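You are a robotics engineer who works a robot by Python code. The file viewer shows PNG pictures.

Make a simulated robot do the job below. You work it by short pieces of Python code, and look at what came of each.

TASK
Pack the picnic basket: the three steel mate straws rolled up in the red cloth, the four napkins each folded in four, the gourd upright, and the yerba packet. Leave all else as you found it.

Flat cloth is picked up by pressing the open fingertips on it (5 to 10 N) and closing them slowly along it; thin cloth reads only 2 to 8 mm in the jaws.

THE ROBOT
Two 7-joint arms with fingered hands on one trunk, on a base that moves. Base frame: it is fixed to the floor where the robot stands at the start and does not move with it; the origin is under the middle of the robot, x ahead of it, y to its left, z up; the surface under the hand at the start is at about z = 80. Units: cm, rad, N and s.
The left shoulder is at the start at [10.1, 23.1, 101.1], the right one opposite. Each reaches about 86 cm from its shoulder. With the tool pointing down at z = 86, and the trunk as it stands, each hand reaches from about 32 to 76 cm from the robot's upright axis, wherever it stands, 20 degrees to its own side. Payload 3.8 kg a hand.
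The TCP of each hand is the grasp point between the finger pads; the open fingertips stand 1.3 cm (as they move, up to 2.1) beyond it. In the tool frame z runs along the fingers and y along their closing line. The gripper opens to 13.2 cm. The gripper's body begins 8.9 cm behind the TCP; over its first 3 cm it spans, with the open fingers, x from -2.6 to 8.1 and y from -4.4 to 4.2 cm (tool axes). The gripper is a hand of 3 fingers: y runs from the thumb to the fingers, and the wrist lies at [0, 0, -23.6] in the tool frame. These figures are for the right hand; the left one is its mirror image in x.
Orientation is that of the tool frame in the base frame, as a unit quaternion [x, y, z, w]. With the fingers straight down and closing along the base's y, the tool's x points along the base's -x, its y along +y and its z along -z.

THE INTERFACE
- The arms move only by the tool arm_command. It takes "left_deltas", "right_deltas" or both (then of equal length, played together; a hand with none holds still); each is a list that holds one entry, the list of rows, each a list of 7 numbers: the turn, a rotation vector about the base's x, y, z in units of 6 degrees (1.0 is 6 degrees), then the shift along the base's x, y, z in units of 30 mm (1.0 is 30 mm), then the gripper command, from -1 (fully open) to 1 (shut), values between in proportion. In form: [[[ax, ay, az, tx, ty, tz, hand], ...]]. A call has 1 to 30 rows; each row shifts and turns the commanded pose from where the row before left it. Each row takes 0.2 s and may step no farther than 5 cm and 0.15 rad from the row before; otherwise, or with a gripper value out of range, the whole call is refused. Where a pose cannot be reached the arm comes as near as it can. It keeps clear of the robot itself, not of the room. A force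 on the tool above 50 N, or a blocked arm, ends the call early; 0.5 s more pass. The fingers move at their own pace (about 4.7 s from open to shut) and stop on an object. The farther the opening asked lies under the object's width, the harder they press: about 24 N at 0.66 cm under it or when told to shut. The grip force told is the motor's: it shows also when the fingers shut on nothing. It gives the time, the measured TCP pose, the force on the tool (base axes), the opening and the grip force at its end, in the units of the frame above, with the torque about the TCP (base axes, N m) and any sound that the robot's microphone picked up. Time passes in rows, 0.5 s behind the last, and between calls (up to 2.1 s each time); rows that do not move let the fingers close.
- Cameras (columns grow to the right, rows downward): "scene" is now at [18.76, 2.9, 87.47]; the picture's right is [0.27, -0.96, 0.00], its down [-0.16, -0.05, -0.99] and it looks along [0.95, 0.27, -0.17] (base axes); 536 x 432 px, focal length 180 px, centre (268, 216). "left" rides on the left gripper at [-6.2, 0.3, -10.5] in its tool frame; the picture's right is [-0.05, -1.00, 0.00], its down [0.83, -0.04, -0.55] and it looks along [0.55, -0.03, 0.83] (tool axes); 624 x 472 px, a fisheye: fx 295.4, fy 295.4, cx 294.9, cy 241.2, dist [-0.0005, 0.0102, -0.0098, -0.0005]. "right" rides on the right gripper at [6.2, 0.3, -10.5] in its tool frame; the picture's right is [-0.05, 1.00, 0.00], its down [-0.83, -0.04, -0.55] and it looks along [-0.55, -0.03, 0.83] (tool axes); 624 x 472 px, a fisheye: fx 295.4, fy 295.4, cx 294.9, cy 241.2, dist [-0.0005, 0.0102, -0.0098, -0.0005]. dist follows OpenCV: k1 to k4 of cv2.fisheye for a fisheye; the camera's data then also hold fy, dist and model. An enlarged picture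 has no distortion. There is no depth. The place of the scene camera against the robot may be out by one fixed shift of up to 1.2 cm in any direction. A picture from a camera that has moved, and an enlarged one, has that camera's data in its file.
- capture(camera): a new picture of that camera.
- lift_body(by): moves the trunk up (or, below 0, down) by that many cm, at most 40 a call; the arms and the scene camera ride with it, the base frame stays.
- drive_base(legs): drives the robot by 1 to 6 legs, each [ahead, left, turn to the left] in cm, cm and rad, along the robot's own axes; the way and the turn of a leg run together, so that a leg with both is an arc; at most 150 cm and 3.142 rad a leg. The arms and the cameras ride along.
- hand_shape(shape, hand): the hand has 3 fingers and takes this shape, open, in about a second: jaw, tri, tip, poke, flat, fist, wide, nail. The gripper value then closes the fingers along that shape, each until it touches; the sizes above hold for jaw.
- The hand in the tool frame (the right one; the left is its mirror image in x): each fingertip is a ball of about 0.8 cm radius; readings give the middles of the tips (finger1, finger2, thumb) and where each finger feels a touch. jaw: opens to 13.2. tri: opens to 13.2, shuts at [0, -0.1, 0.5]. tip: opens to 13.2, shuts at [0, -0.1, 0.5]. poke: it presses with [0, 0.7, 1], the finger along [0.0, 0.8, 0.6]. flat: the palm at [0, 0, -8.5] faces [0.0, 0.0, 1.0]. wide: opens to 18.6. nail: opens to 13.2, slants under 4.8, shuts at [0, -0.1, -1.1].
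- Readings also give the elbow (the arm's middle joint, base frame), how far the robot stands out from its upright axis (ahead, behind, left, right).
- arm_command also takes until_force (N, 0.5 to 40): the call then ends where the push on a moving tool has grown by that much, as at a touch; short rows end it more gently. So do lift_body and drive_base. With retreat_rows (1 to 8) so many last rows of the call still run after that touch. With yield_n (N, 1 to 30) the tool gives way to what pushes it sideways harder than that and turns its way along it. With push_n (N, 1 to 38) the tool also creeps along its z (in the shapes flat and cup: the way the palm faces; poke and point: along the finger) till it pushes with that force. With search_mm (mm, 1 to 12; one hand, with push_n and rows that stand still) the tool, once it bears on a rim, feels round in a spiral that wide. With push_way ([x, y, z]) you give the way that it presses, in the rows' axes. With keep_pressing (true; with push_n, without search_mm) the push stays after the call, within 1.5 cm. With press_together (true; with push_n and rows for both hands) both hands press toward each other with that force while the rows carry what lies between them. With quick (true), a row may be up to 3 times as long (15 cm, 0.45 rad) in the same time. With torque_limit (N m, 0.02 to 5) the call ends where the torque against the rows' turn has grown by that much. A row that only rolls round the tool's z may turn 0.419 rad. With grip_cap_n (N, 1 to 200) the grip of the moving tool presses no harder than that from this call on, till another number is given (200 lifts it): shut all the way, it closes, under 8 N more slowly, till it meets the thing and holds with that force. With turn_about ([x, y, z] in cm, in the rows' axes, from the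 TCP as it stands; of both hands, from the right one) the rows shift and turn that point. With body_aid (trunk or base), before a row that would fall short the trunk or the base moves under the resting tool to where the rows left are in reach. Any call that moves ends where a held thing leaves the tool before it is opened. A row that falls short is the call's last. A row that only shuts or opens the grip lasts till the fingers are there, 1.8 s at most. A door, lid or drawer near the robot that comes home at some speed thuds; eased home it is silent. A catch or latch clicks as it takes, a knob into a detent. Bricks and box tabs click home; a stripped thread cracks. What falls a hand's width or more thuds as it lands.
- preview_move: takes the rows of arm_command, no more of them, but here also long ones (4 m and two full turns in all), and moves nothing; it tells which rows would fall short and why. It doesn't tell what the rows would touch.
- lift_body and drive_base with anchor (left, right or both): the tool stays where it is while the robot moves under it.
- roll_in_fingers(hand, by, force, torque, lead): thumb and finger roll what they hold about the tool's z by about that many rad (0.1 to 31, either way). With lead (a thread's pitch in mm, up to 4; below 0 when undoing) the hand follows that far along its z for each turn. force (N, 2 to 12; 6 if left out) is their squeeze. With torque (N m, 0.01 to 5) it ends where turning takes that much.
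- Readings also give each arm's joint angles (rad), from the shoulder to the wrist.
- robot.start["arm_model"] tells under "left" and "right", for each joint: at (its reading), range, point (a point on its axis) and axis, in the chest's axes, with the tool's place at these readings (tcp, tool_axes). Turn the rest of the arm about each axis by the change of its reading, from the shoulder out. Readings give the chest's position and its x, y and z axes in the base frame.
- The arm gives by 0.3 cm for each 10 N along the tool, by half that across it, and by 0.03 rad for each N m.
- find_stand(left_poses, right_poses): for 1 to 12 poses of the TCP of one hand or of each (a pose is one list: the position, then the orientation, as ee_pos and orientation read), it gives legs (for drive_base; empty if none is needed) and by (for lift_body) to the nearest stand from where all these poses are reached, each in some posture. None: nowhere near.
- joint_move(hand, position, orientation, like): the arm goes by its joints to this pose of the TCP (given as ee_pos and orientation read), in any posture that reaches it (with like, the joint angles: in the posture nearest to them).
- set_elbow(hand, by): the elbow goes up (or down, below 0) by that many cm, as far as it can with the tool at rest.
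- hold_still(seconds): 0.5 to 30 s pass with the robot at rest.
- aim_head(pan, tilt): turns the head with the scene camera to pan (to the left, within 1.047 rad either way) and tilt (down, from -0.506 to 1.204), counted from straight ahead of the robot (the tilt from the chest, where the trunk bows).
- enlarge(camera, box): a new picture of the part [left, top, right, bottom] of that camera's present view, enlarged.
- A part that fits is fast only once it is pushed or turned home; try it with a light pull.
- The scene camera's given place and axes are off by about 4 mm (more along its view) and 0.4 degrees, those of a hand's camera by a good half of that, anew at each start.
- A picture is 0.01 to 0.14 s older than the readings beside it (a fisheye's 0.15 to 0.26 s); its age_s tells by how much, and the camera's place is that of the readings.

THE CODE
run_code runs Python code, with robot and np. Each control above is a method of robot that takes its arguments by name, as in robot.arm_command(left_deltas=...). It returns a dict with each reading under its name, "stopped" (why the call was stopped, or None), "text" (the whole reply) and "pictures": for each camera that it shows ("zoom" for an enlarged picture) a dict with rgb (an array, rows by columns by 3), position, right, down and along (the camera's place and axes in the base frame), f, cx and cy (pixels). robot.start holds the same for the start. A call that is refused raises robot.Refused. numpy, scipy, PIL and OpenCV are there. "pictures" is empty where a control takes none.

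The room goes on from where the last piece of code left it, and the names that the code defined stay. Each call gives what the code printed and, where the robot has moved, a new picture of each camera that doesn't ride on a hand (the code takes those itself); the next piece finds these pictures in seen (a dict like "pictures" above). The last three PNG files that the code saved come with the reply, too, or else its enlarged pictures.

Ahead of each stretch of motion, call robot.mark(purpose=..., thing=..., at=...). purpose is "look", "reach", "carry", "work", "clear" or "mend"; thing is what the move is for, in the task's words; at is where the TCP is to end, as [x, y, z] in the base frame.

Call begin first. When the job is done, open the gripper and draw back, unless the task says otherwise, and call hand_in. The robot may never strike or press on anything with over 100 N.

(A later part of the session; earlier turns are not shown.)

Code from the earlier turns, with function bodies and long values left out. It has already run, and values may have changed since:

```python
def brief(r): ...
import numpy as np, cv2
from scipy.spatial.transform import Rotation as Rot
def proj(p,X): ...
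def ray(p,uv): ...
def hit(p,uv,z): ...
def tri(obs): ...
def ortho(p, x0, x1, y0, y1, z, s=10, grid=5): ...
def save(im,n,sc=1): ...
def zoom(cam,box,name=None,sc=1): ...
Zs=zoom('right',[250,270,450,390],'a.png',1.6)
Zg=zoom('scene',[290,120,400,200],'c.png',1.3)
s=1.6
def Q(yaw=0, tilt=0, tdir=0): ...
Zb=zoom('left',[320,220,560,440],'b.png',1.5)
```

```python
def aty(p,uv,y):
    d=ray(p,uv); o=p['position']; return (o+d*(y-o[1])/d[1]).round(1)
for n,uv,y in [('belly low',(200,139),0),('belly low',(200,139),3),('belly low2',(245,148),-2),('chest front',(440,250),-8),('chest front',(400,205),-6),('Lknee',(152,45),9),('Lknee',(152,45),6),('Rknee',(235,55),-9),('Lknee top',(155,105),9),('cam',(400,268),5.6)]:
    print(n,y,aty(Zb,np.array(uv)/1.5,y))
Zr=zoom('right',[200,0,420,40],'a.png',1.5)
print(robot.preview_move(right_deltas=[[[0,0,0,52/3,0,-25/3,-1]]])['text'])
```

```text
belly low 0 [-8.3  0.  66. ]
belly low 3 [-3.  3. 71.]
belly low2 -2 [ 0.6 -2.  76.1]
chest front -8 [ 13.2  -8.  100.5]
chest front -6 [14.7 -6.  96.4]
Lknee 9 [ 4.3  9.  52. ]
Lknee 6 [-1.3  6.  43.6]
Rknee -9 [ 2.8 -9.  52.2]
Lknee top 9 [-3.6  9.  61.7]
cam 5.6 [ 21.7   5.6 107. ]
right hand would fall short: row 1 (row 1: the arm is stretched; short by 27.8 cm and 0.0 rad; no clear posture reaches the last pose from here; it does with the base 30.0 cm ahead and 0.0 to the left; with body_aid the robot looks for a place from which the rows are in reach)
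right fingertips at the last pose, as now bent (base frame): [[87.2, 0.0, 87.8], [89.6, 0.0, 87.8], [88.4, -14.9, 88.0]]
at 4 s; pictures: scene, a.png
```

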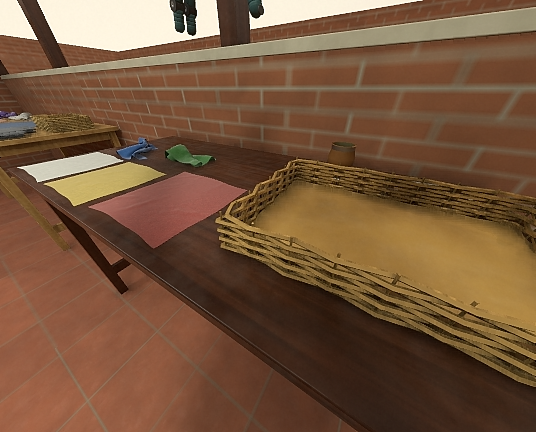

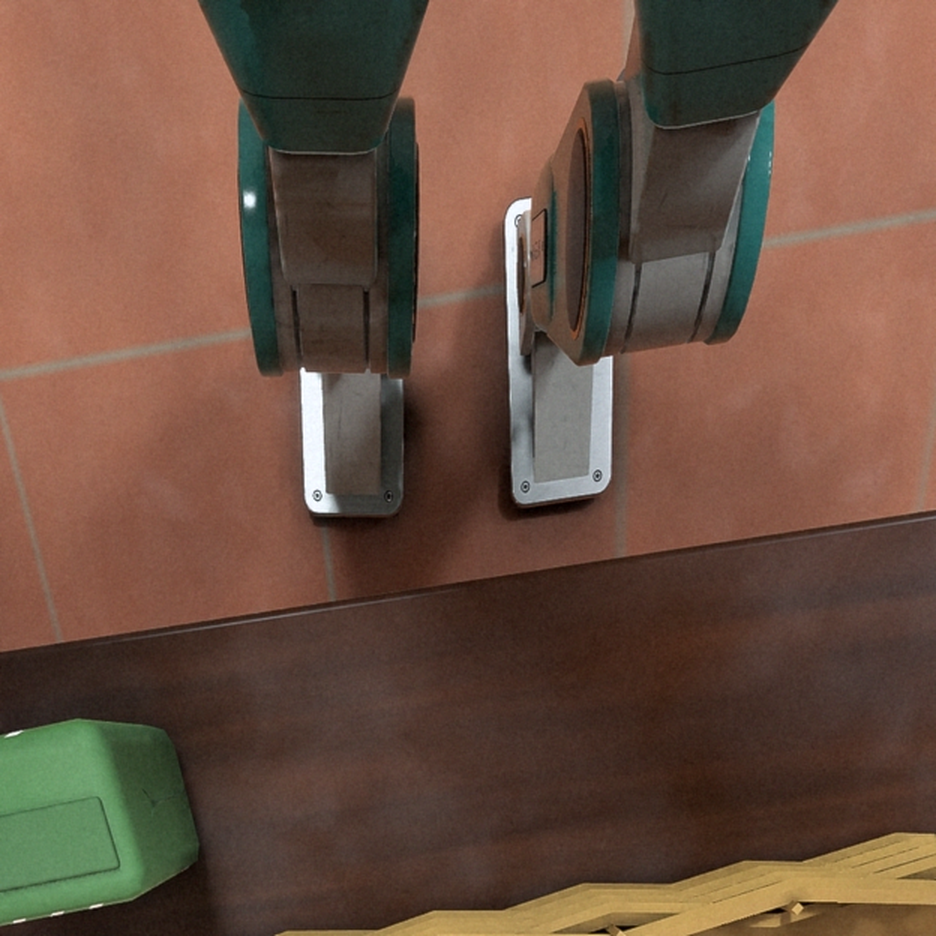

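```python
lib2='''
from scipy.optimize import least_squares
AM=robot.start['arm_model']
def _rod(a,t):
    K=np.array([[0,-a[2],a[1]],[a[2],0,-a[0]],[-a[1],a[0],0]]); return np.eye(3)+np.sin(t)*K+(1-np.cos(t))*K@K
_M={h:dict(at=np.array(m['at']),P=np.array(m['point']),A=np.array(m['axis'])/np.linalg.norm(m['axis'],axis=1)[:,None],tcp=np.array(m['tcp']),T=np.array(m['tool_axes']).T,rg=np.array(m['range'])) for h,m in AM.items()}
def fk(h,q):
    m=_M[h]; R=np.eye(3); t=np.zeros(3); pts=[]; ax=[]
    for i in range(7):
        pts.append(R@m['P'][i]+t); ax.append(R@m['A'][i])
        Ri=_rod(m['A'][i],q[i]-m['at'][i]); t=R@(m['P'][i]-Ri@m['P'][i])+t; R=R@Ri
    return R@m['tcp']+t,R@m['T'],np.array(pts),np.array(ax)
def chest(base,lift):
    # lift 0 = start, 18 = high
    f=lift/18; pitch=np.radians(32.94+(9.67-32.94)*f); p=np.array([5.67+(-0.82-5.67)*f,0.3,99.53+18.06*f])
    Rz=Rot.from_euler('z',base[2]).as_matrix()
    return Rz@p+np.array([base[0],base[1],0]),Rz@Rot.from_euler('y',pitch).as_matrix()
def chest_of(r): return np.array(r['chest position']),np.array(r['chest axes']).T
def ik(h,pos,R,ch,q0,it=60,mg=0.05):
    cp,cR=ch; pt=cR.T@(np.array(pos,float)-cp); Rt=cR.T@(R.as_matrix() if hasattr(R,'as_matrix') else R)
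    rg=_M[h]['rg']; q=np.clip(np.array(q0,float),rg[:,0]+mg,rg[:,1]-mg); mid=rg.mean(1); half=(rg[:,1]-rg[:,0])/2
    for k in range(it):
        p,Rm,pts,ax=fk(h,q)
        e=np.r_[(pt-p)/30,Rot.from_matrix(Rt@Rm.T).as_rotvec()]
        J=np.vstack([np.cross(ax,p-pts).T/30,ax.T])
        W=np.ones(7)
        for _ in range(2):
            Jw=J*W; Ji=(Jw.T@np.linalg.inv(Jw@Jw.T+1e-3*np.eye(6)))*W[:,None]
            g=-((q-mid)/half)**5*0.15*(k<it-12)
            dq=Ji@e+(np.eye(7)-Ji@J)@(g*W)
            W=np.where(((q<=rg[:,0]+mg+1e-6)&(dq<0))|((q>=rg[:,1]-mg-1e-6)&(dq>0)),0.0,W)
        n=np.abs(dq).max(); q=np.clip(q+dq*min(1,.3/max(n,1e-9)),rg[:,0]+mg,rg[:,1]-mg)
    p,Rm,pts,ax=fk(h,q)
    return q,float(np.linalg.norm(pt-p)),float(Rot.from_matrix(Rt@Rm.T).magnitude()),pts@cR.T+cp
'''
open('lib2.py','w').write(lib2); exec(lib2)
st=robot.capture(camera='scene')
print(st.keys())
ch=chest_of(st)
for h in ['left','right']:
    p,R,pts,ax=fk(h,st[h+'_joint angles']); print(ch[1]@p+ch[0],st[h+'_ee_pos'],(pts@ch[1].T+ch[0]).round(1))
```

```text
dict_keys(['stopped', 'text', 'taken', 'pictures'])
Traceback (most recent call last):
  File "code9", line 39, in <module>
    ch=chest_of(st)
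KeyError: 'chest position'
at 4 s; pictures: none, as the robot has not moved
```

```python
print(st['text'],st['taken'])
ST={'left_ee_pos':[46.27,34.29,113.13],'left_orientation':[0,1,-0.001,-0.003],'right_ee_pos':[36.44,-7.4,113.32],'right_orientation':[0,1,-0.001,0],
'left_joint angles':[1.658,1.384,-1.028,1.588,-1.328,1.887,-0.929],'right_joint angles':[1.813,0.857,-0.944,1.908,1.916,-1.874,-0.038],
'chest position':[-0.88,0.01,117.59],'chest axes':[[0.9858,0,-0.1679],[0,1,0],[0.1679,0,0.9858]],'robot x, y, heading':[-0.06,-0.31,0.005],'left_finger_gap':13.18,'right_finger_gap':13.18}
ch=chest_of(ST)
for h in ['left','right']:
    p,R,pts,ax=fk(h,ST[h+'_joint angles']); print(ch[1]@p+ch[0],ST[h+'_ee_pos'],(pts@ch[1].T+ch[0]).round(1))
qR=ST['right_joint angles']; qL=ST['left_joint angles']
np.set_printoptions(precision=2,suppress=True,linewidth=160)
for base in [(12,10,.5),(10,12,.65),(8,15,.8),(12,20,.6),(10,20,.8)]:
  for lift in [8]:
    c=chest(base,lift); print(base,lift)
    for yaw in [90,-90]:
      out=[]
      for pos in [(88.5,-3,80.5),(81,-6,80.5),(75.5,24,80.5),(32,51,82),(48,51,82)]:
        q,e,er,pts=ik('right',pos,Q(yaw),c,qR); out.append(f'{e:.1f}/{er:.2f} q4={q[3]:.2f} q6={q[5]:.2f} q7={q[6]:.2f}')
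      print('  ',yaw,' | '.join(out))
```

```text
taken 
[ 46.26937038  34.29324779 113.10251715] [46.27, 34.29, 113.13] [[  1.1  17.4 117.3]
 [  3.4  23.6 119. ]
 [  8.4  31.7 121.1]
 [ 22.2  48.8 126.9]
 [ 31.   45.9 130.5]
 [ 46.4  34.4 136.7]
 [ 46.4  34.3 131.2]]
[ 36.44175889  -7.40822004 113.26866528] [36.44, -7.4, 113.32] [[  1.1 -17.4 117.3]
 [  3.5 -23.5 119.3]
 [ 11.9 -27.8 121.3]
 [ 32.6 -35.3 127.1]
 [ 35.7 -26.7 130.9]
 [ 36.4  -7.3 136.9]
 [ 36.4  -7.4 131.4]]
(12, 10, 0.5) 8
   90 0.0/0.00 q4=0.83 q6=-1.50 q7=-2.64 | 0.0/0.00 q4=1.38 q6=-1.44 q7=-2.40 | 0.0/0.00 q4=1.14 q6=-1.48 q7=-1.95 | 0.0/0.00 q4=0.95 q6=-1.47 q7=-1.12 | 0.0/0.00 q4=0.64 q6=-1.52 q7=-1.54
   -90 0.0/0.00 q4=0.83 q6=-1.49 q7=0.50 | 0.0/0.00 q4=1.38 q6=-1.41 q7=0.74 | 0.0/0.00 q4=1.14 q6=-1.47 q7=1.19 | 0.0/0.00 q4=0.95 q6=-1.46 q7=2.02 | 0.0/0.00 q4=0.65 q6=-1.51 q7=1.60
(10, 12, 0.65) 8
   90 0.0/0.00 q4=0.87 q6=-1.48 q7=-2.70 | 0.0/0.00 q4=1.38 q6=-1.35 q7=-2.49 | 0.0/0.00 q4=1.32 q6=-1.46 q7=-1.93 | 0.0/0.00 q4=1.29 q6=-1.45 q7=-0.94 | 0.0/0.00 q4=1.09 q6=-1.49 q7=-1.33
   -90 0.0/0.00 q4=0.87 q6=-1.46 q7=0.44 | 0.0/0.00 q4=1.39 q6=-1.31 q7=0.64 | 0.0/0.00 q4=1.32 q6=-1.44 q7=1.21 | 0.0/0.00 q4=1.29 q6=-1.43 q7=2.21 | 0.0/0.00 q4=1.10 q6=-1.48 q7=1.81
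(8, 15, 0.8) 8
   90 0.0/0.00 q4=0.81 q6=-1.44 q7=-2.83 | 0.0/0.00 q4=1.34 q6=-1.11 q7=-2.72 | 0.0/0.00 q4=1.47 q6=-1.43 q7=-1.96 | 0.0/0.00 q4=1.63 q6=-1.42 q7=-0.77 | 0.0/0.00 q4=1.45 q6=-1.45 q7=-1.18
   -90 0.0/0.00 q4=0.82 q6=-1.40 q7=0.30 | 0.0/0.00 q4=1.34 q6=-1.11 q7=0.42 | 0.0/0.00 q4=1.47 q6=-1.40 q7=1.18 | 0.0/0.00 q4=1.63 q6=-1.40 q7=2.37 | 0.0/0.00 q4=1.45 q6=-1.44 q7=1.96
(12, 20, 0.6) 8
   90 0.0/0.00 q4=0.93 q6=-1.47 q7=-2.78 | 0.0/0.00 q4=1.39 q6=-1.27 q7=-2.64 | 0.0/0.00 q4=1.55 q6=-1.44 q7=-1.92 | 0.0/0.00 q4=1.67 q6=-1.40 q7=-0.71 | 0.0/0.00 q4=1.52 q6=-1.44 q7=-1.12
   -90 0.0/0.00 q4=0.94 q6=-1.43 q7=0.35 | 0.0/0.00 q4=1.40 q6=-1.24 q7=0.49 | 0.0/0.00 q4=1.55 q6=-1.41 q7=1.22 | 0.0/0.00 q4=1.67 q6=-1.38 q7=2.43 | 0.0/0.00 q4=1.52 q6=-1.42 q7=2.02
(10, 20, 0.8) 8
   90 0.0/0.00 q4=0.92 q6=-1.34 q7=-2.88 | 0.0/0.00 q4=1.39 q6=-1.05 q7=-2.84 | 0.0/0.00 q4=1.65 q6=-1.39 q7=-1.94 | 0.0/0.00 q4=1.86 q6=-1.39 q7=-0.60 | 0.0/0.00 q4=1.72 q6=-1.43 q7=-1.04
   -90 0.0/0.00 q4=0.93 q6=-1.30 q7=0.24 | 0.0/0.00 q4=1.39 q6=-1.03 q7=0.29 | 0.0/0.00 q4=1.65 q6=-1.35 q7=1.20 | 0.0/0.00 q4=1.86 q6=-1.38 q7=2.54 | 0.0/0.00 q4=1.72 q6=-1.41 q7=2.10
at 4 s; pictures: none, as the robot has not moved
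```

```python
sil=[(135,320),(125,250),(135,195),(160,157),(200,139),(245,148),(400,200),(440,243),(500,310),(560,395)]
cp,cR=chest_of(ST)
o=cR.T@(Zb['position']-cp); ds=[cR.T@ray(Zb,np.array(uv)/1.5) for uv in sil]
def res(x):
    c=np.array([x[0],0,x[1]]); s=np.array(x[2:5]); out=[]
    for d in ds:
        oo=(o-c)/s; dd=d/s; dd/=np.linalg.norm(dd); out.append((np.linalg.norm(np.cross(oo,dd))-1)*15)
    return out+[0.03*(x[2]-15),0.03*(x[3]-18),0.03*(x[4]-28)]
f=least_squares(res,[0,-15,15,17,25]); print(f.x,np.round(f.fun,2))
E=f.x
u=np.random.default_rng(0).normal(size=(40000,3)); u/=np.linalg.norm(u,axis=1)[:,None]
BODY=u*E[2:5]+[E[0],0,E[1]]
def edge_x(y): return 25.0-0.058*y
for base,lift in [((0,0,0),0),((0,0,0),8),((0,0,0),18),((10,16,.7),8),((8,16,.8),8),((10,16,.7),12)]:
    c=chest(base,lift); B=BODY@c[1].T+c[0]; m=(B[:,2]<81)&(B[:,2]>70)
    print(base,lift,'zmin',B[:,2].min().round(1),'clear',(edge_x(B[m,1])-B[m,0]).min().round(1) if m.any() else None)
# wall: brick joints seen by two cameras
Zw=zoom('scene',[250,20,450,180],'a.png',1.6)
Zw2=zoom('right',[300,300,460,460],'b.png',1.4)
```

```text
[  2.75 -19.62  13.15  21.07  25.37] [-0.13 -0.15  0.01  0.44  0.45 -1.04  0.67 -0.24 -0.28  0.14 -0.06  0.09 -0.08]
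(0, 0, 0) 0 zmin 59.1 clear 13.0
(0, 0, 0) 8 zmin 64.4 clear 16.1
(0, 0, 0) 18 zmin 72.7 clear 18.6
(10, 16, 0.7) 8 zmin 64.4 clear 1.8
(8, 16, 0.8) 8 zmin 64.4 clear 2.8
(10, 16, 0.7) 12 zmin 67.5 clear 2.9
at 4 s; pictures: a.png, b.png
```

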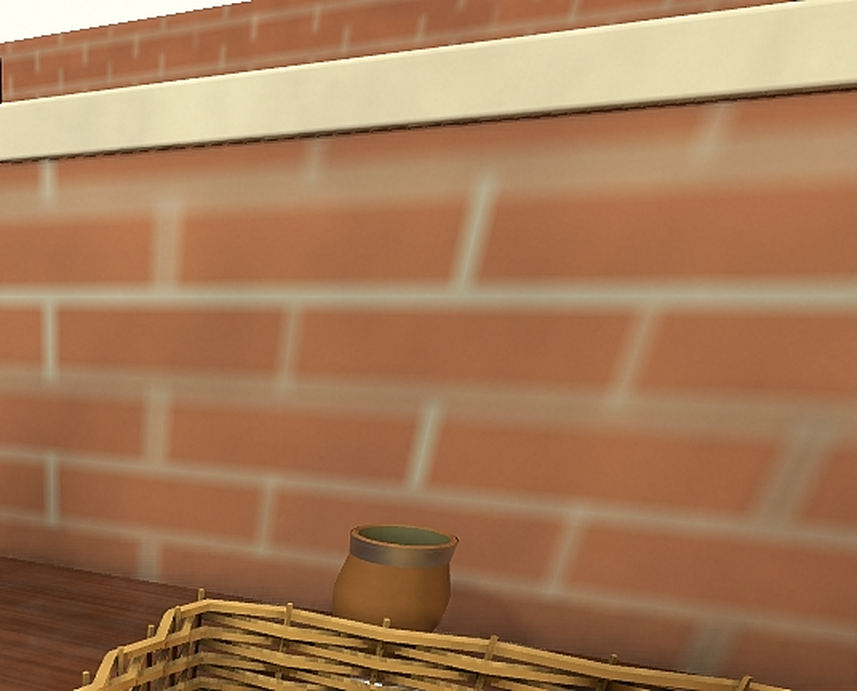

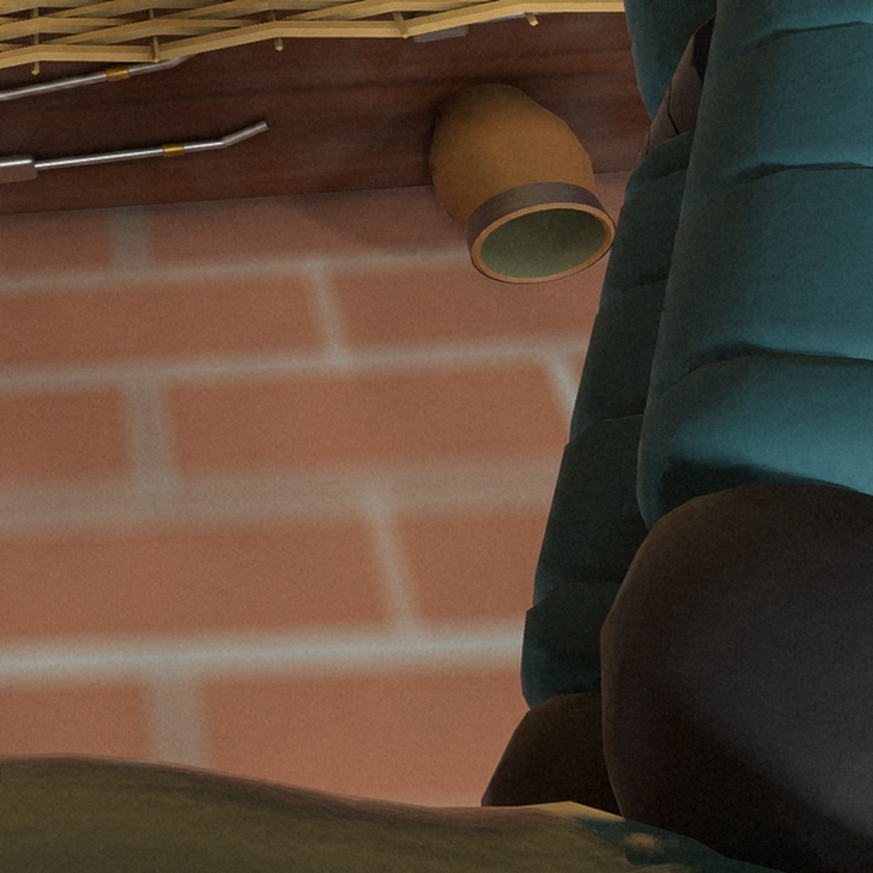

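```python
for a,b in [((575,510),(340,362)),((555,592),(316,260)),((645,302),(405,635))]:
    print(tri([(Zw,np.array(a)/1.6),(Zw2,np.array(b)/1.4)]))
def clear(base,lift):
    c=chest(base,lift); B=BODY@c[1].T+c[0]; m=(B[:,2]<81)&(B[:,2]>70); return (edge_x(B[m,1])-B[m,0]).min()
for lift in [0,4,8]:
  for hd in [.6,.8,1.0]:
    for bx in [3,6]:
      base=(bx,10+6*hd,hd); c=chest(base,lift); out=[]
      for pos in [(88.5,-3,80.5),(88.5,-3,93),(32,51,82),(48,51,82)]:
        q,e,er,pts=ik('right',pos,Q(-90),c,qR); out.append(f'{e:.1f}/{er:.2f} q4={q[3]:.2f} q7={q[6]:.2f}')
      print(lift,base,'clear %.1f'%clear(base,lift),' | '.join(out))
```

```text
(array([95.28,  9.61, 91.19]), array([0.49, 0.49]))
(array([93.63,  9.14, 85.35]), array([0.28, 0.28]))
(array([ 95.89,   9.62, 104.66]), array([0.59, 0.59]))
0 (3, 13.6, 0.6) clear 7.2 1.9/0.02 q4=0.11 q7=-0.01 | 3.9/0.05 q4=0.09 q7=-0.03 | 0.0/0.00 q4=1.40 q7=2.14 | 0.0/0.00 q4=1.10 q7=1.71
0 (6, 13.6, 0.6) clear 4.2 0.0/0.00 q4=0.58 q7=0.25 | 1.0/0.01 q4=0.08 q7=-0.02 | 0.0/0.00 q4=1.42 q7=2.21 | 0.0/0.00 q4=1.19 q7=1.80
0 (3, 14.8, 0.8) clear 5.6 0.1/0.00 q4=0.19 q7=-0.05 | 2.2/0.05 q4=0.13 q7=-0.14 | 0.0/0.00 q4=1.70 q7=2.33 | 0.0/0.00 q4=1.48 q7=1.89
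0 (6, 14.8, 0.8) clear 2.6 0.0/0.00 q4=0.78 q7=0.25 | 0.0/0.00 q4=0.46 q7=0.09 | 0.0/0.00 q4=1.71 q7=2.40 | 0.0/0.00 q4=1.54 q7=1.98
0 (3, 16.0, 1.0) clear 3.9 0.1/0.00 q4=0.18 q7=-0.14 | 1.8/0.03 q4=0.11 q7=-0.21 | 0.0/0.00 q4=1.97 q7=2.48 | 0.0/0.00 q4=1.77 q7=2.01
0 (6, 16.0, 1.0) clear 0.9 0.0/0.00 q4=0.79 q7=0.04 | 0.0/0.00 q4=0.41 q7=-0.03 | 0.0/0.00 q4=1.98 q7=2.56 | 0.0/0.00 q4=1.83 q7=2.11
4 (3, 13.6, 0.6) clear 8.5 2.8/0.03 q4=0.09 q7=0.00 | 4.1/0.05 q4=0.08 q7=-0.02 | 0.0/0.00 q4=1.35 q7=2.10 | 0.0/0.00 q4=1.02 q7=1.65
4 (6, 13.6, 0.6) clear 5.5 0.0/0.00 q4=0.34 q7=0.14 | 1.2/0.01 q4=0.10 q7=0.01 | 0.0/0.00 q4=1.37 q7=2.17 | 0.0/0.00 q4=1.11 q7=1.75
4 (3, 14.8, 0.8) clear 6.7 1.1/0.02 q4=0.08 q7=-0.09 | 2.5/0.05 q4=0.08 q7=-0.13 | 0.0/0.00 q4=1.66 q7=2.29 | 0.0/0.00 q4=1.41 q7=1.85
4 (6, 14.8, 0.8) clear 3.7 0.0/0.00 q4=0.71 q7=0.24 | 0.0/0.00 q4=0.50 q7=0.13 | 0.0/0.00 q4=1.67 q7=2.36 | 0.0/0.00 q4=1.48 q7=1.94
4 (3, 16.0, 1.0) clear 4.8 0.2/0.01 q4=0.19 q7=-0.12 | 1.5/0.03 q4=0.08 q7=-0.20 | 0.0/0.00 q4=1.93 q7=2.46 | 0.0/0.00 q4=1.72 q7=1.99
4 (6, 16.0, 1.0) clear 1.8 0.0/0.00 q4=0.77 q7=0.04 | 0.0/0.00 q4=0.56 q7=0.05 | 0.0/0.00 q4=1.94 q7=2.53 | 0.0/0.00 q4=1.78 q7=2.08
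8 (3, 13.6, 0.6) clear 9.8 4.1/0.03 q4=0.09 q7=0.02 | 4.5/0.05 q4=0.08 q7=0.01 | 0.0/0.00 q4=1.28 q7=2.05 | 0.0/0.00 q4=0.90 q7=1.58
8 (6, 13.6, 0.6) clear 6.8 1.2/0.01 q4=0.13 q7=0.04 | 1.6/0.02 q4=0.09 q7=0.02 | 0.0/0.00 q4=1.31 q7=2.12 | 0.0/0.00 q4=1.01 q7=1.69
8 (3, 14.8, 0.8) clear 7.9 2.1/0.02 q4=0.08 q7=-0.06 | 2.7/0.04 q4=0.08 q7=-0.09 | 0.0/0.00 q4=1.59 q7=2.25 | 0.0/0.00 q4=1.33 q7=1.80
8 (6, 14.8, 0.8) clear 4.9 0.0/0.00 q4=0.57 q7=0.19 | 0.0/0.00 q4=0.47 q7=0.14 | 0.0/0.00 q4=1.61 q7=2.32 | 0.0/0.00 q4=1.40 q7=1.90
8 (3, 16.0, 1.0) clear 5.9 1.6/0.03 q4=0.08 q7=-0.15 | 1.7/0.04 q4=0.08 q7=-0.18 | 0.0/0.00 q4=1.86 q7=2.42 | 0.0/0.00 q4=1.64 q7=1.95
8 (6, 16.0, 1.0) clear 2.9 0.0/0.00 q4=0.70 q7=0.08 | 0.0/0.00 q4=0.62 q7=0.08 | 0.0/0.00 q4=1.88 q7=2.50 | 0.0/0.00 q4=1.70 q7=2.04
at 4 s; pictures: none, as the robot has not moved
```

```python
lib3='''
from scipy.spatial.transform import Slerp
from scipy.interpolate import PchipInterpolator
GRIP={'left':-1.0,'right':-1.0}
def G(gap): return float(np.clip(1-2*gap/13.2,-1,1))
def upd(r):
    for k,v in r.items():
        if k not in('pictures','text'): ST[k]=v
    ST['text']=r.get('text'); return r
def pose(h): return np.array(ST[h+'_ee_pos'],float),Rot.from_quat(ST[h+'_orientation'])
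def tips(h):
    p,R=pose(h); return R.apply(np.array(ST[h+'_fingertips']))+p
def show(*hs):
    print('t',ST.get('clock'),'stopped:',ST.get('stopped'),'base',ST['robot x, y, heading'],'chest',ST['chest position'])
    for h in hs:
        p,R=pose(h)
        print(' ',h,p,'z',R.apply([0,0,1]),'y',R.apply([0,1,0]),'F',ST.get(h+'_wrist_force'),'gap',ST[h+'_finger_gap'],'gf',ST.get(h+'_grip_force'),ST.get(h+'_shape'),'q',np.array(ST[h+'_joint angles']))
        print('    tips',tips(h).round(2).tolist(),{k:v for k,v in ST.items() if k.startswith(h) and 'touch' in k})
    for l in (ST.get('text') or '').splitlines():
        if not l.startswith(('left_','right_','clock','trunk travel','robot x','stands out','chest','head pan')): print('  >',l)
def curve(h,wps,start=None):
    """wps: (pos or None, Rot or None, grip or None); smooth curve through them, sampled densely"""
    p,R=start if start else pose(h); P=[p]; Rs=[R]; g=[GRIP[h]]
    for w in wps:
        w=list(w)+[None]*3
        P.append(P[-1] if w[0] is None else np.array(w[0],float)); Rs.append(Rs[-1] if w[1] is None else w[1]); g.append(g[-1] if w[2] is None else w[2])
    return np.array(P),Rs,np.array(g)
def sample(cs,v=4.0,w=0.13,ease=True,n=None,gv=None):
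    """cs: dict hand->curve with equally many waypoints. returns dict hand->list of (p,R,g)"""
    K=len(next(iter(cs.values()))[0]); seg=np.full(K-1,1e-3)
    for P,Rs,g in cs.values():
        for i in range(K-1):
            seg[i]=max(seg[i],np.linalg.norm(P[i+1]-P[i])/v,(Rs[i+1]*Rs[i].inv()).magnitude()/w,abs(g[i+1]-g[i])/(gv or 1e9))
    T=np.r_[0,np.cumsum(seg)]; tt=np.linspace(0,T[-1],600); D={}
    ds=np.full(599,1e-6)
    for h,(P,Rs,g) in cs.items():
        f=PchipInterpolator(T,P); sl=Slerp(T,Rot.concatenate(Rs)); D[h]=(f,sl,g)
        RR=sl(np.clip(tt,0,T[-1]))
        ds=np.maximum(ds,np.maximum(np.linalg.norm(np.diff(f(tt),axis=0),axis=1)/v,(RR[1:]*RR[:-1].inv()).magnitude()/w))
        if gv: ds=np.maximum(ds,np.abs(np.diff(np.interp(tt,T,g)))/gv)
    S=np.r_[0,np.cumsum(ds)]
    N=n or max(1,int(np.ceil(S[-1]+(1.0 if ease and S[-1]>1.5 else 0))))
    wt=np.ones(N)
    if ease and N>=3: wt[0]=wt[-1]=0.5
    u=np.clip(np.interp(np.cumsum(wt)/wt.sum()*S[-1],S,tt),0,T[-1]); u[-1]=T[-1]
    return {h:[(f(x),sl(x),float(np.interp(x,T,g))) for x in u] for h,(f,sl,g) in D.items()}
def to_rows(h,seq,start=None):
    p,R=start if start else pose(h); rows=[]
    for p2,R2,g in seq:
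        rows.append([float(x) for x in (R2*R.inv()).as_rotvec()/np.radians(6)]+[float(x) for x in (p2-p)/3]+[float(np.clip(g,-1,1))]); p,R=p2,R2
    return rows
def play(rows,**kw):
    N=len(next(iter(rows.values()))); k=int(np.ceil(N/30)); m=int(np.ceil(N/k))
    for i in range(0,N,m):
        r=upd(robot.arm_command(**{h+'_deltas':[x[i:i+m]] for h,x in rows.items()},**kw))
        for h,x in rows.items(): GRIP[h]=x[min(i+m,N)-1][6]
        if r['stopped']: break
    return r
def plan(left=None,right=None,v=4.0,w=0.13,n=None,hold=0,gv=None,ease=True):
    cs={h:curve(h,x) for h,x in (('left',left),('right',right)) if x is not None}
    sq=sample(cs,v,w,ease,n,gv)
    return {h:to_rows(h,s+[s[-1]]*hold) for h,s in sq.items()}
def prev(rows):
    N=len(next(iter(rows.values())))
    if N>30:
        k=int(np.ceil(N/30)); out={}
        for h,x in rows.items():
            o=[]
            for i in range(0,N,k):
                R=Rot.identity(); t=np.zeros(3)
                for rw in x[i:i+k]: R=Rot.from_rotvec(np.array(rw[:3])*np.radians(6))*R; t+=rw[3:6]
                o.append([float(a) for a in R.as_rotvec()/np.radians(6)]+[float(a) for a in t]+[rw[6]])
            out[h]=o
        rows=out
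    t=robot.preview_move(**{h+'_deltas':[x] for h,x in rows.items()})['text']; return N,t
def go(left=None,right=None,v=4.0,w=0.13,n=None,hold=0,gv=None,ease=True,check=True,**kw):
    rows=plan(left,right,v,w,n,hold,gv,ease)
    if check:
        N,t=prev(rows)
        if 'fall short' in t and 'no row' not in t.lower(): raise RuntimeError('not moved: '+t)
    return play(rows,**kw)
def drive_to(x,y,hd,**kw):
    bx,by,bh=ST['robot x, y, heading']; th=hd-bh
    d=np.array([x-bx,y-by]); a=-(bh+th/2); k=1 if abs(th)<1e-4 else (th/2)/np.sin(th/2)
    l=k*np.array([np.cos(a)*d[0]-np.sin(a)*d[1],np.sin(a)*d[0]+np.cos(a)*d[1]])
    return upd(robot.drive_base(legs=[[float(l[0]),float(l[1]),float(th)]],**kw))
def cap(c):
    return robot.capture(camera=c)['pictures'][c]
def mark(purpose,thing,at): robot.mark(purpose=purpose,thing=thing,at=[float(a) for a in at])
'''
open('lib3.py','w').write(lib3); exec(lib3)
mark('reach','steel mate straws',[40,31,113])
drive_to(7.5,14,0.7); show('left','right')
L=cap('left'); save(L['rgb'],'a.png',1.5)
Rr=cap('right'); save(Rr['rgb'],'b.png',1.5)
```

```text
t 6.7 stopped: None base [7.61, 13.95, 0.693] chest [7.1, 13.66, 117.6]
  left [ 21.18  70.2  113.21] z [-0.   -0.01 -1.  ] y [-0.64  0.77 -0.  ] F [-0.1, -0.2, 0.2] gap 13.18 gf 0.0 jaw q [ 1.66  1.39 -1.03  1.59 -1.33  1.89 -0.93]
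    tips [[17.34, 76.62, 112.67], [15.53, 75.07, 112.7], [26.01, 64.48, 112.86]] {}
  right [ 40.42  31.96 113.36] z [ 0. -0. -1.] y [-0.64  0.77 -0.  ] F [-0.5, 0.1, -0.2] gap 13.18 gf 0.0 jaw q [ 1.81  0.86 -0.94  1.91  1.92 -1.87 -0.04]
    tips [[34.8, 36.83, 112.83], [36.61, 38.39, 112.84], [45.29, 26.2, 112.95]] {}
at 7 s; pictures: scene, a.png, b.png
```

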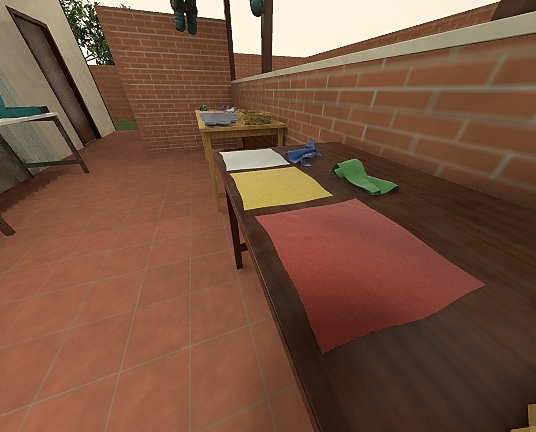

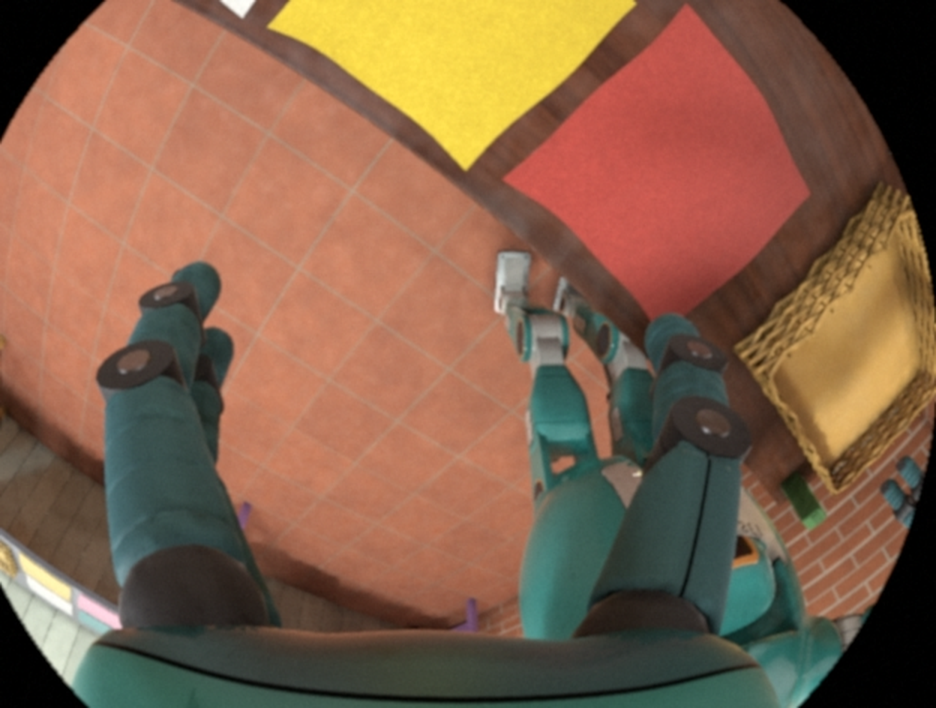

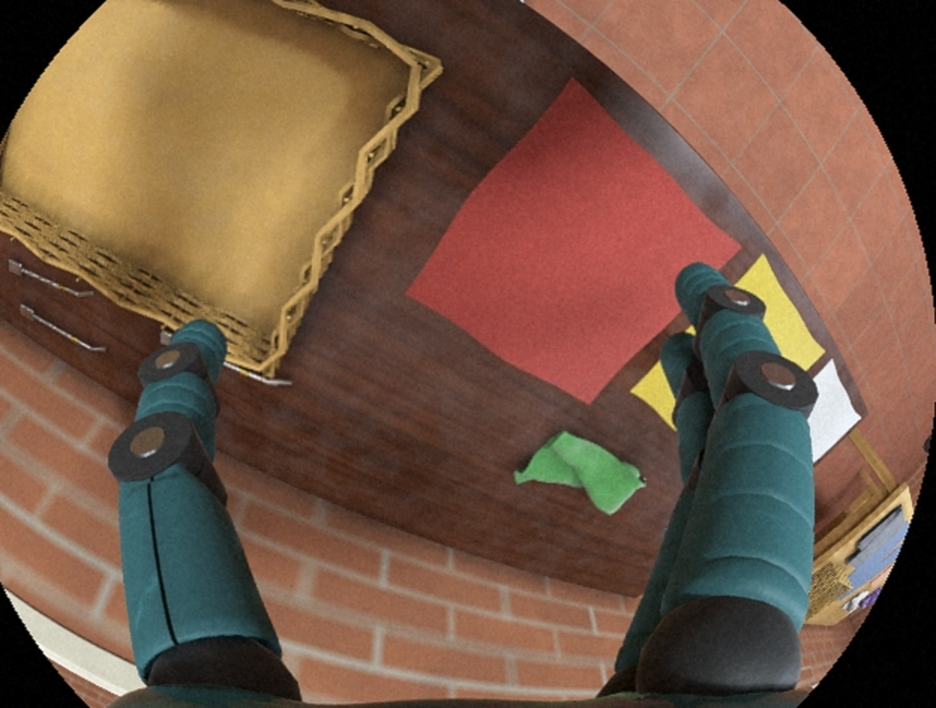

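```python
R1=Rr
mark('reach','steel mate straws',[40,32,102])
upd(robot.lift_body(by=-11)); show('left','right')
r=upd(robot.hand_shape(shape='nail',hand='right')); show('right'); print(ST['right_fingertips'])
Zb2=zoom('left',[330,190,540,400],'a.png',1.4)
Rr=cap('right'); save(Rr['rgb'],'b.png',1.5)
```

```text
t 8.6 stopped: None base [7.61, 13.97, 0.694] chest [11.1, 16.99, 106.35]
  left [ 21.19  70.14 102.38] z [-0. -0. -1.] y [-0.64  0.77 -0.  ] F [-0.4, -0.1, -0.2] gap 13.18 gf 0.0 jaw q [ 1.75  1.54 -0.68  1.79 -1.29  2.02 -0.79]
    tips [[17.35, 76.56, 101.85], [15.54, 75.01, 101.88], [26.02, 64.42, 102.01]] {}
  right [ 40.41  31.89 102.42] z [ 0.01  0.   -1.  ] y [-0.64  0.77 -0.  ] F [-0.1, 0.3, 0.2] gap 13.18 gf 0.1 jaw q [ 2.05  0.86 -0.75  2.07  1.97 -2.01  0.21]
    tips [[34.79, 36.76, 101.88], [36.6, 38.32, 101.91], [45.28, 26.13, 102.01]] {}
t 9.5 stopped: None base [7.61, 13.97, 0.694] chest [11.11, 17.01, 106.35]
  right [ 40.4   31.93 102.34] z [ 0.01  0.   -1.  ] y [-0.64  0.77 -0.  ] F [-0.1, 0.1, 0.2] gap 13.18 gf 0.0 nail q [ 2.04  0.86 -0.75  2.07  1.97 -2.01  0.21]
    tips [[34.77, 36.79, 101.8], [36.58, 38.36, 101.82], [45.28, 26.18, 101.94]] {}
[[1.19, 7.34, 0.51], [-1.2, 7.38, 0.5], [-0.04, -7.54, 0.43]]
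at 9 s; pictures: scene, a.png, b.png
```

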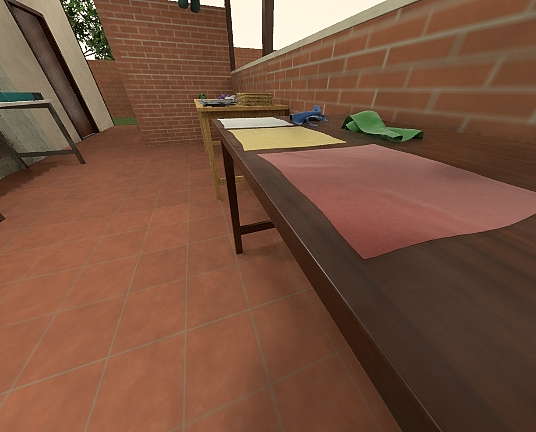

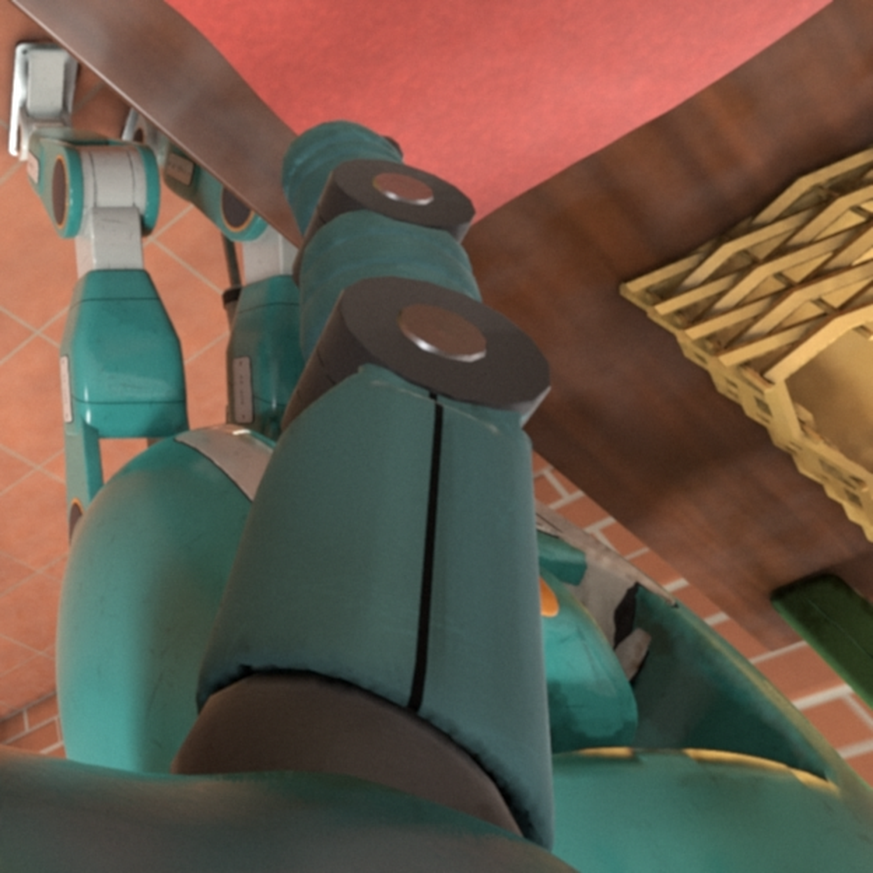

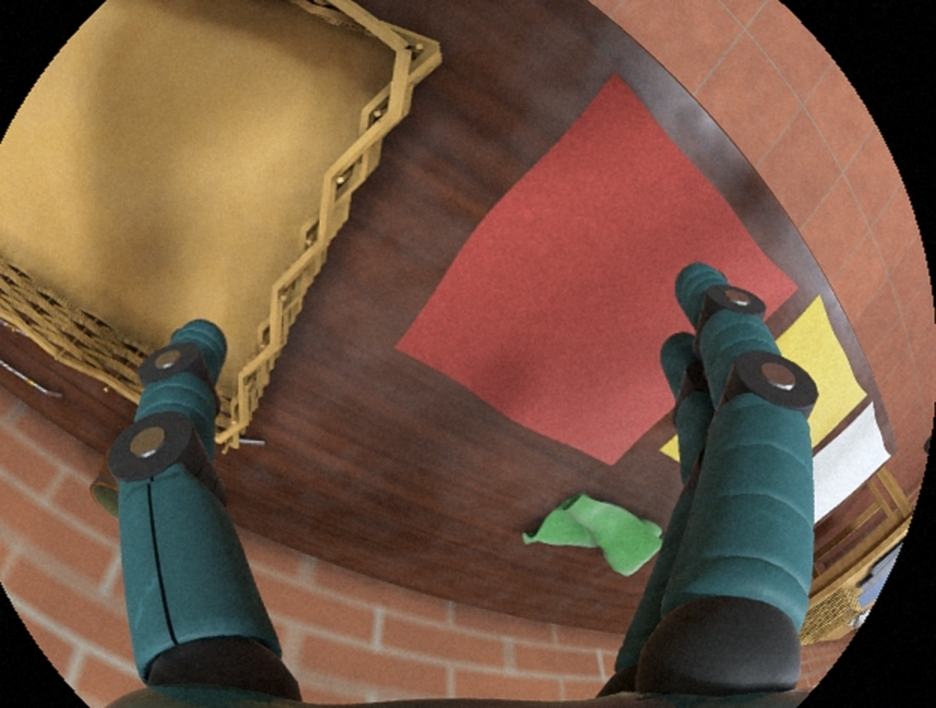

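```python
save(ortho(R1,65,100,-25,45,80.4,s=16),'a.png')
print('corner',tri([(R1,np.array((273,374))/1.5),(Rr,np.array((235,441))/1.5)]))
print('tip',tri([(R1,np.array((291,383))/1.5),(Rr,np.array((264,442))/1.5)]))
for yaw,pos in [(107,(75.7,23.5,80.5)),(98,(88.7,-4,80.5)),(104,(81.2,-7,80.5))]:
    print(prev(plan(right=[((pos[0]-10,pos[1]+5,99),Q((yaw+40)/2+15),G(4)),((pos[0],pos[1],95),Q(yaw),G(1.8)),(pos,None,None)])))
```

```text
corner (array([67.69, 29.16, 86.47]), array([0.18, 0.18]))
tip (array([72.33, 32.01, 80.86]), array([0.06, 0.06]))
(15, 'every row is in reach\nright fingertips at the last pose, as now bent (base frame): [[69.0, 20.2, 80.0], [68.3, 22.5, 80.0], [82.9, 25.7, 80.1]]')
(21, 'every row is in reach\nright fingertips at the last pose, as now bent (base frame): [[81.6, -6.2, 80.0], [81.2, -3.8, 80.0], [96.2, -3.0, 80.1]]')
(20, 'every row is in reach\nright fingertips at the last pose, as now bent (base frame): [[74.4, -10.0, 80.1], [73.8, -7.6, 80.0], [88.5, -5.2, 80.1]]')
at 9 s; pictures: scene, a.png
```

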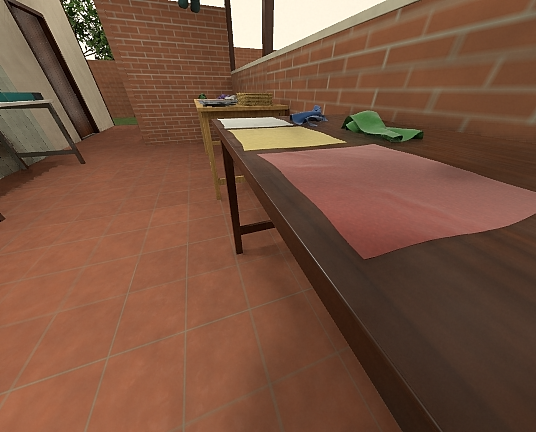

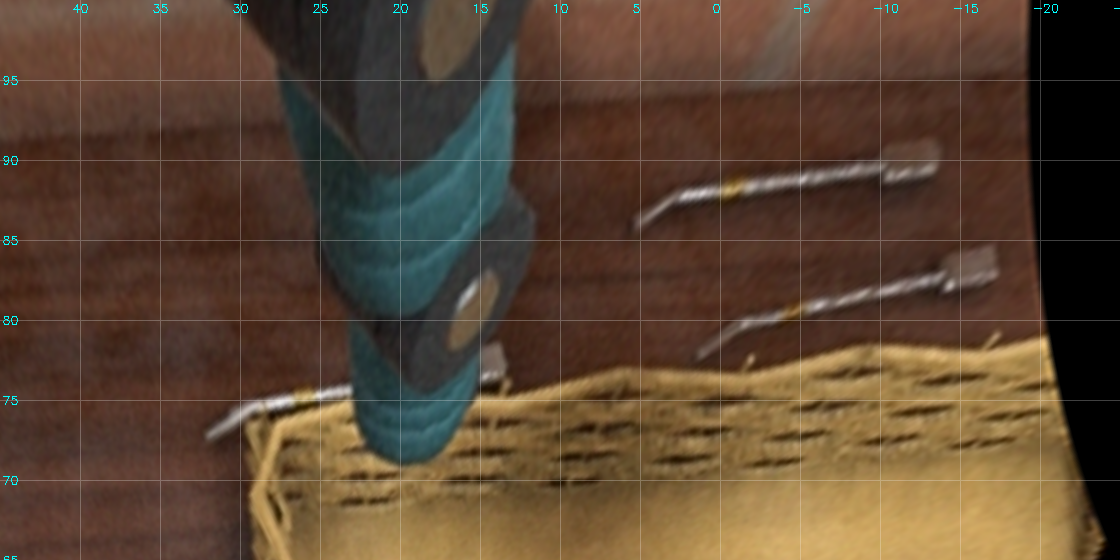

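```python
mark('reach','steel mate straw',[76,22,92])
go(right=[((68,24,99),Q(90),G(4)),((76,22,92),Q(100.5),G(1.8))],hold=3); show('right'); print(ST['right_fingertips'])
Rr=cap('right'); save(Rr['rgb'],'a.png',1.5)
Z=zoom('right',[170,20,430,330],'b.png',1.5)
save(ortho(Z,66,86,8,36,80.4,s=36,grid=2),'c.png')
```

```text
t 12.9 stopped: None base [7.61, 13.97, 0.694] chest [11.16, 17.03, 106.16]
  right [76.08 21.99 91.98] z [ 0.   -0.01 -1.  ] y [-0.98 -0.18 -0.  ] F [0.0, -0.1, 0.1] gap 1.83 gf 0.0 nail q [ 1.84  1.4  -1.11  1.4   1.67 -1.72 -2.17]
    tips [[74.72, 20.56, 93.08], [74.28, 22.95, 93.01], [77.8, 22.35, 93.22]] {}
  > right joints allow a turn about the tool's z of: [5.061, -0.698]
[[1.16, 1.6, -1.09], [-1.27, 1.59, -1.04], [-0.03, -1.76, -1.24]]
at 13 s; pictures: scene, a.png, b.png, c.png
```

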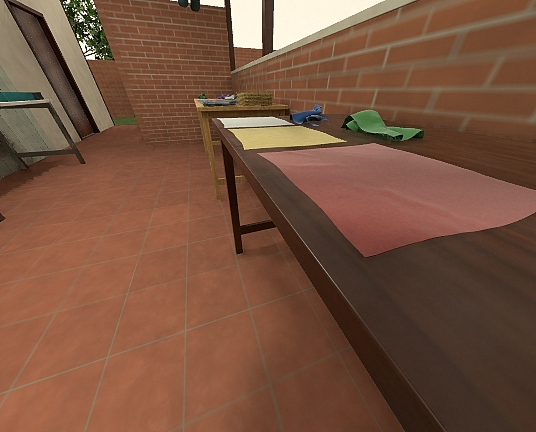

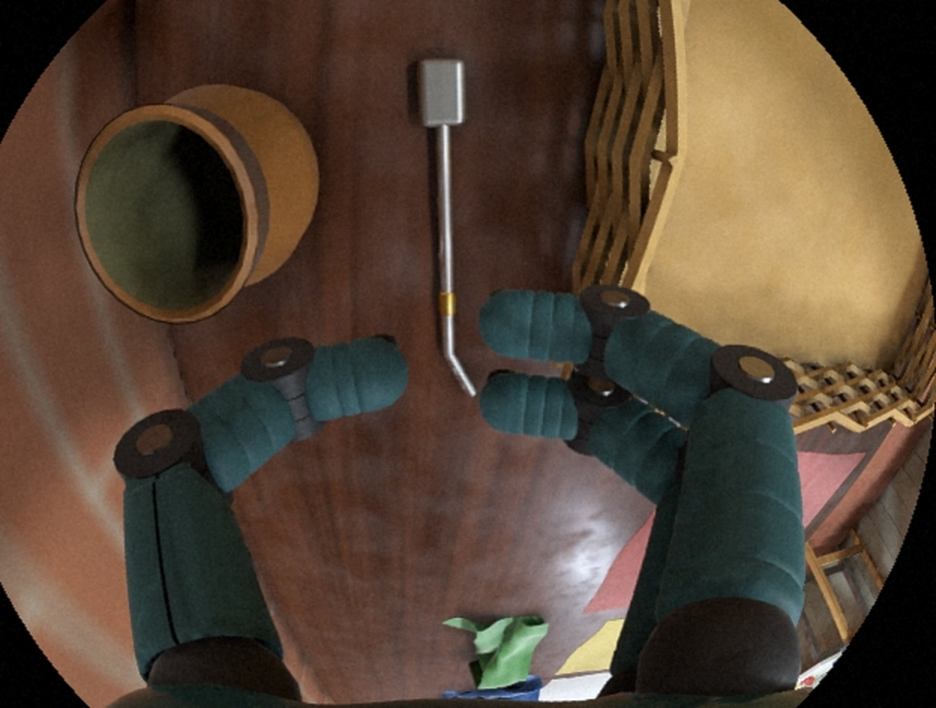

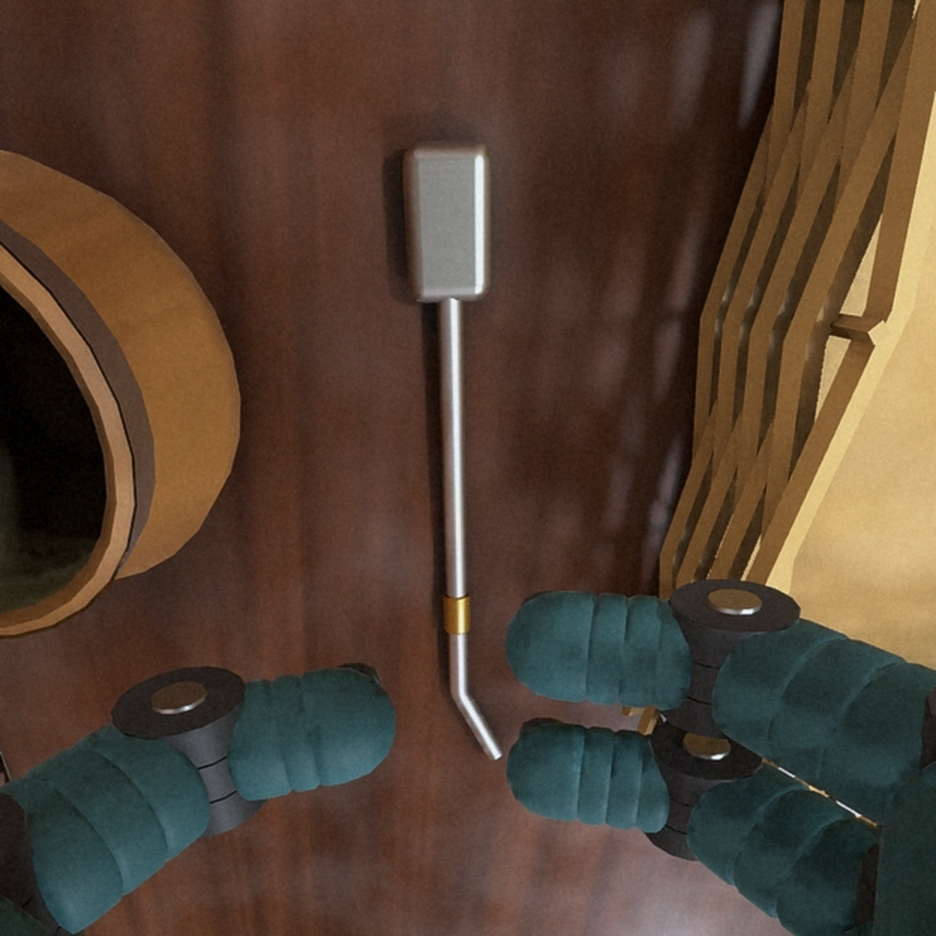

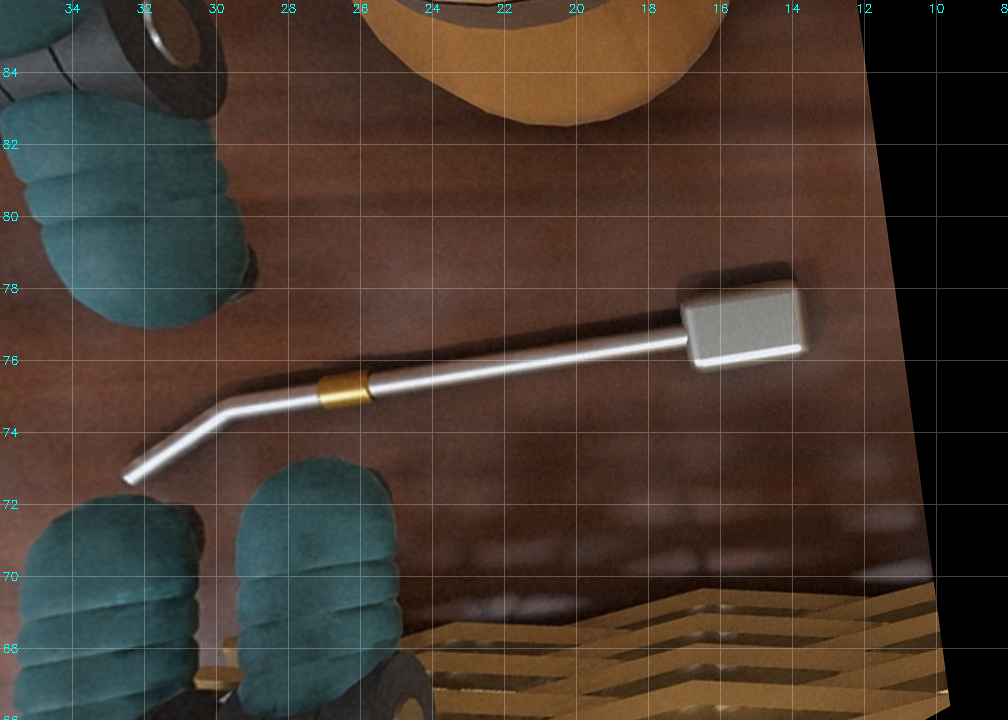

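```python
def tool_pt(h,p,uv,xt):
    P0,R=pose(h); o=R.inv().apply(p['position']-P0); d=R.inv().apply(ray(p,uv)); return (o+d*(xt-o[0])/d[0]).round(2)
for n,uv,xt in [('f1 j3',(615,298),2.1),('f1 j2',(757,368),2.3),('th j3',(280,354),0.9),('th j2',(155,440),1.1),('f1 base',(720,650),1.8)]:
    print(n,tool_pt('right',Rr,np.array(uv)/1.5,xt))
for uv in [(76,200),(258,205),(165,104),(172,322)]: print('rim',hit(Rr,np.array(uv)/1.5,89.7))
for z in [83,84,85]: print('belly',hit(Rr,np.array((319,180))/1.5,z))
for uv in [(672,100),(672,160),(640,280),(680,20)]: print('basket',hit(Rr,np.array(uv)/1.5,87.5))
for uv in [(590,170),(575,270)]: print('basket',hit(Rr,np.array(uv)/1.5,80.7))
for uv in [(451,302),(456,612),(459,690)]: print('straw',hit(Z,np.array(uv)/1.5,80.4))
```

```text
f1 j3 [ 2.1   3.92 -2.11]
f1 j2 [ 2.3   5.59 -5.25]
th j3 [ 0.9  -3.84 -1.84]
th j2 [ 1.1  -5.61 -5.13]
f1 base [ 1.8   2.95 -9.41]
rim [89.79 19.   89.7 ]
rim [82.06 19.29 89.7 ]
rim [85.39 15.98 89.7 ]
rim [85.91 23.77 89.7 ]
belly [81.84 19.74 83.  ]
belly [81.58 19.54 84.  ]
belly [81.33 19.34 85.  ]
basket [69.11 13.93 87.5 ]
basket [68.56 16.07 87.5 ]
basket [68.44 20.89 87.5 ]
basket [69.37 10.87 87.5 ]
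basket [69.17 17.81 80.7 ]
basket [68.65 23.28 80.7 ]
straw [76.61 17.01 80.4 ]
straw [75.18 26.33 80.4 ]
straw [74.63 29.53 80.4 ]
at 13 s; pictures: none, as the robot has not moved
```

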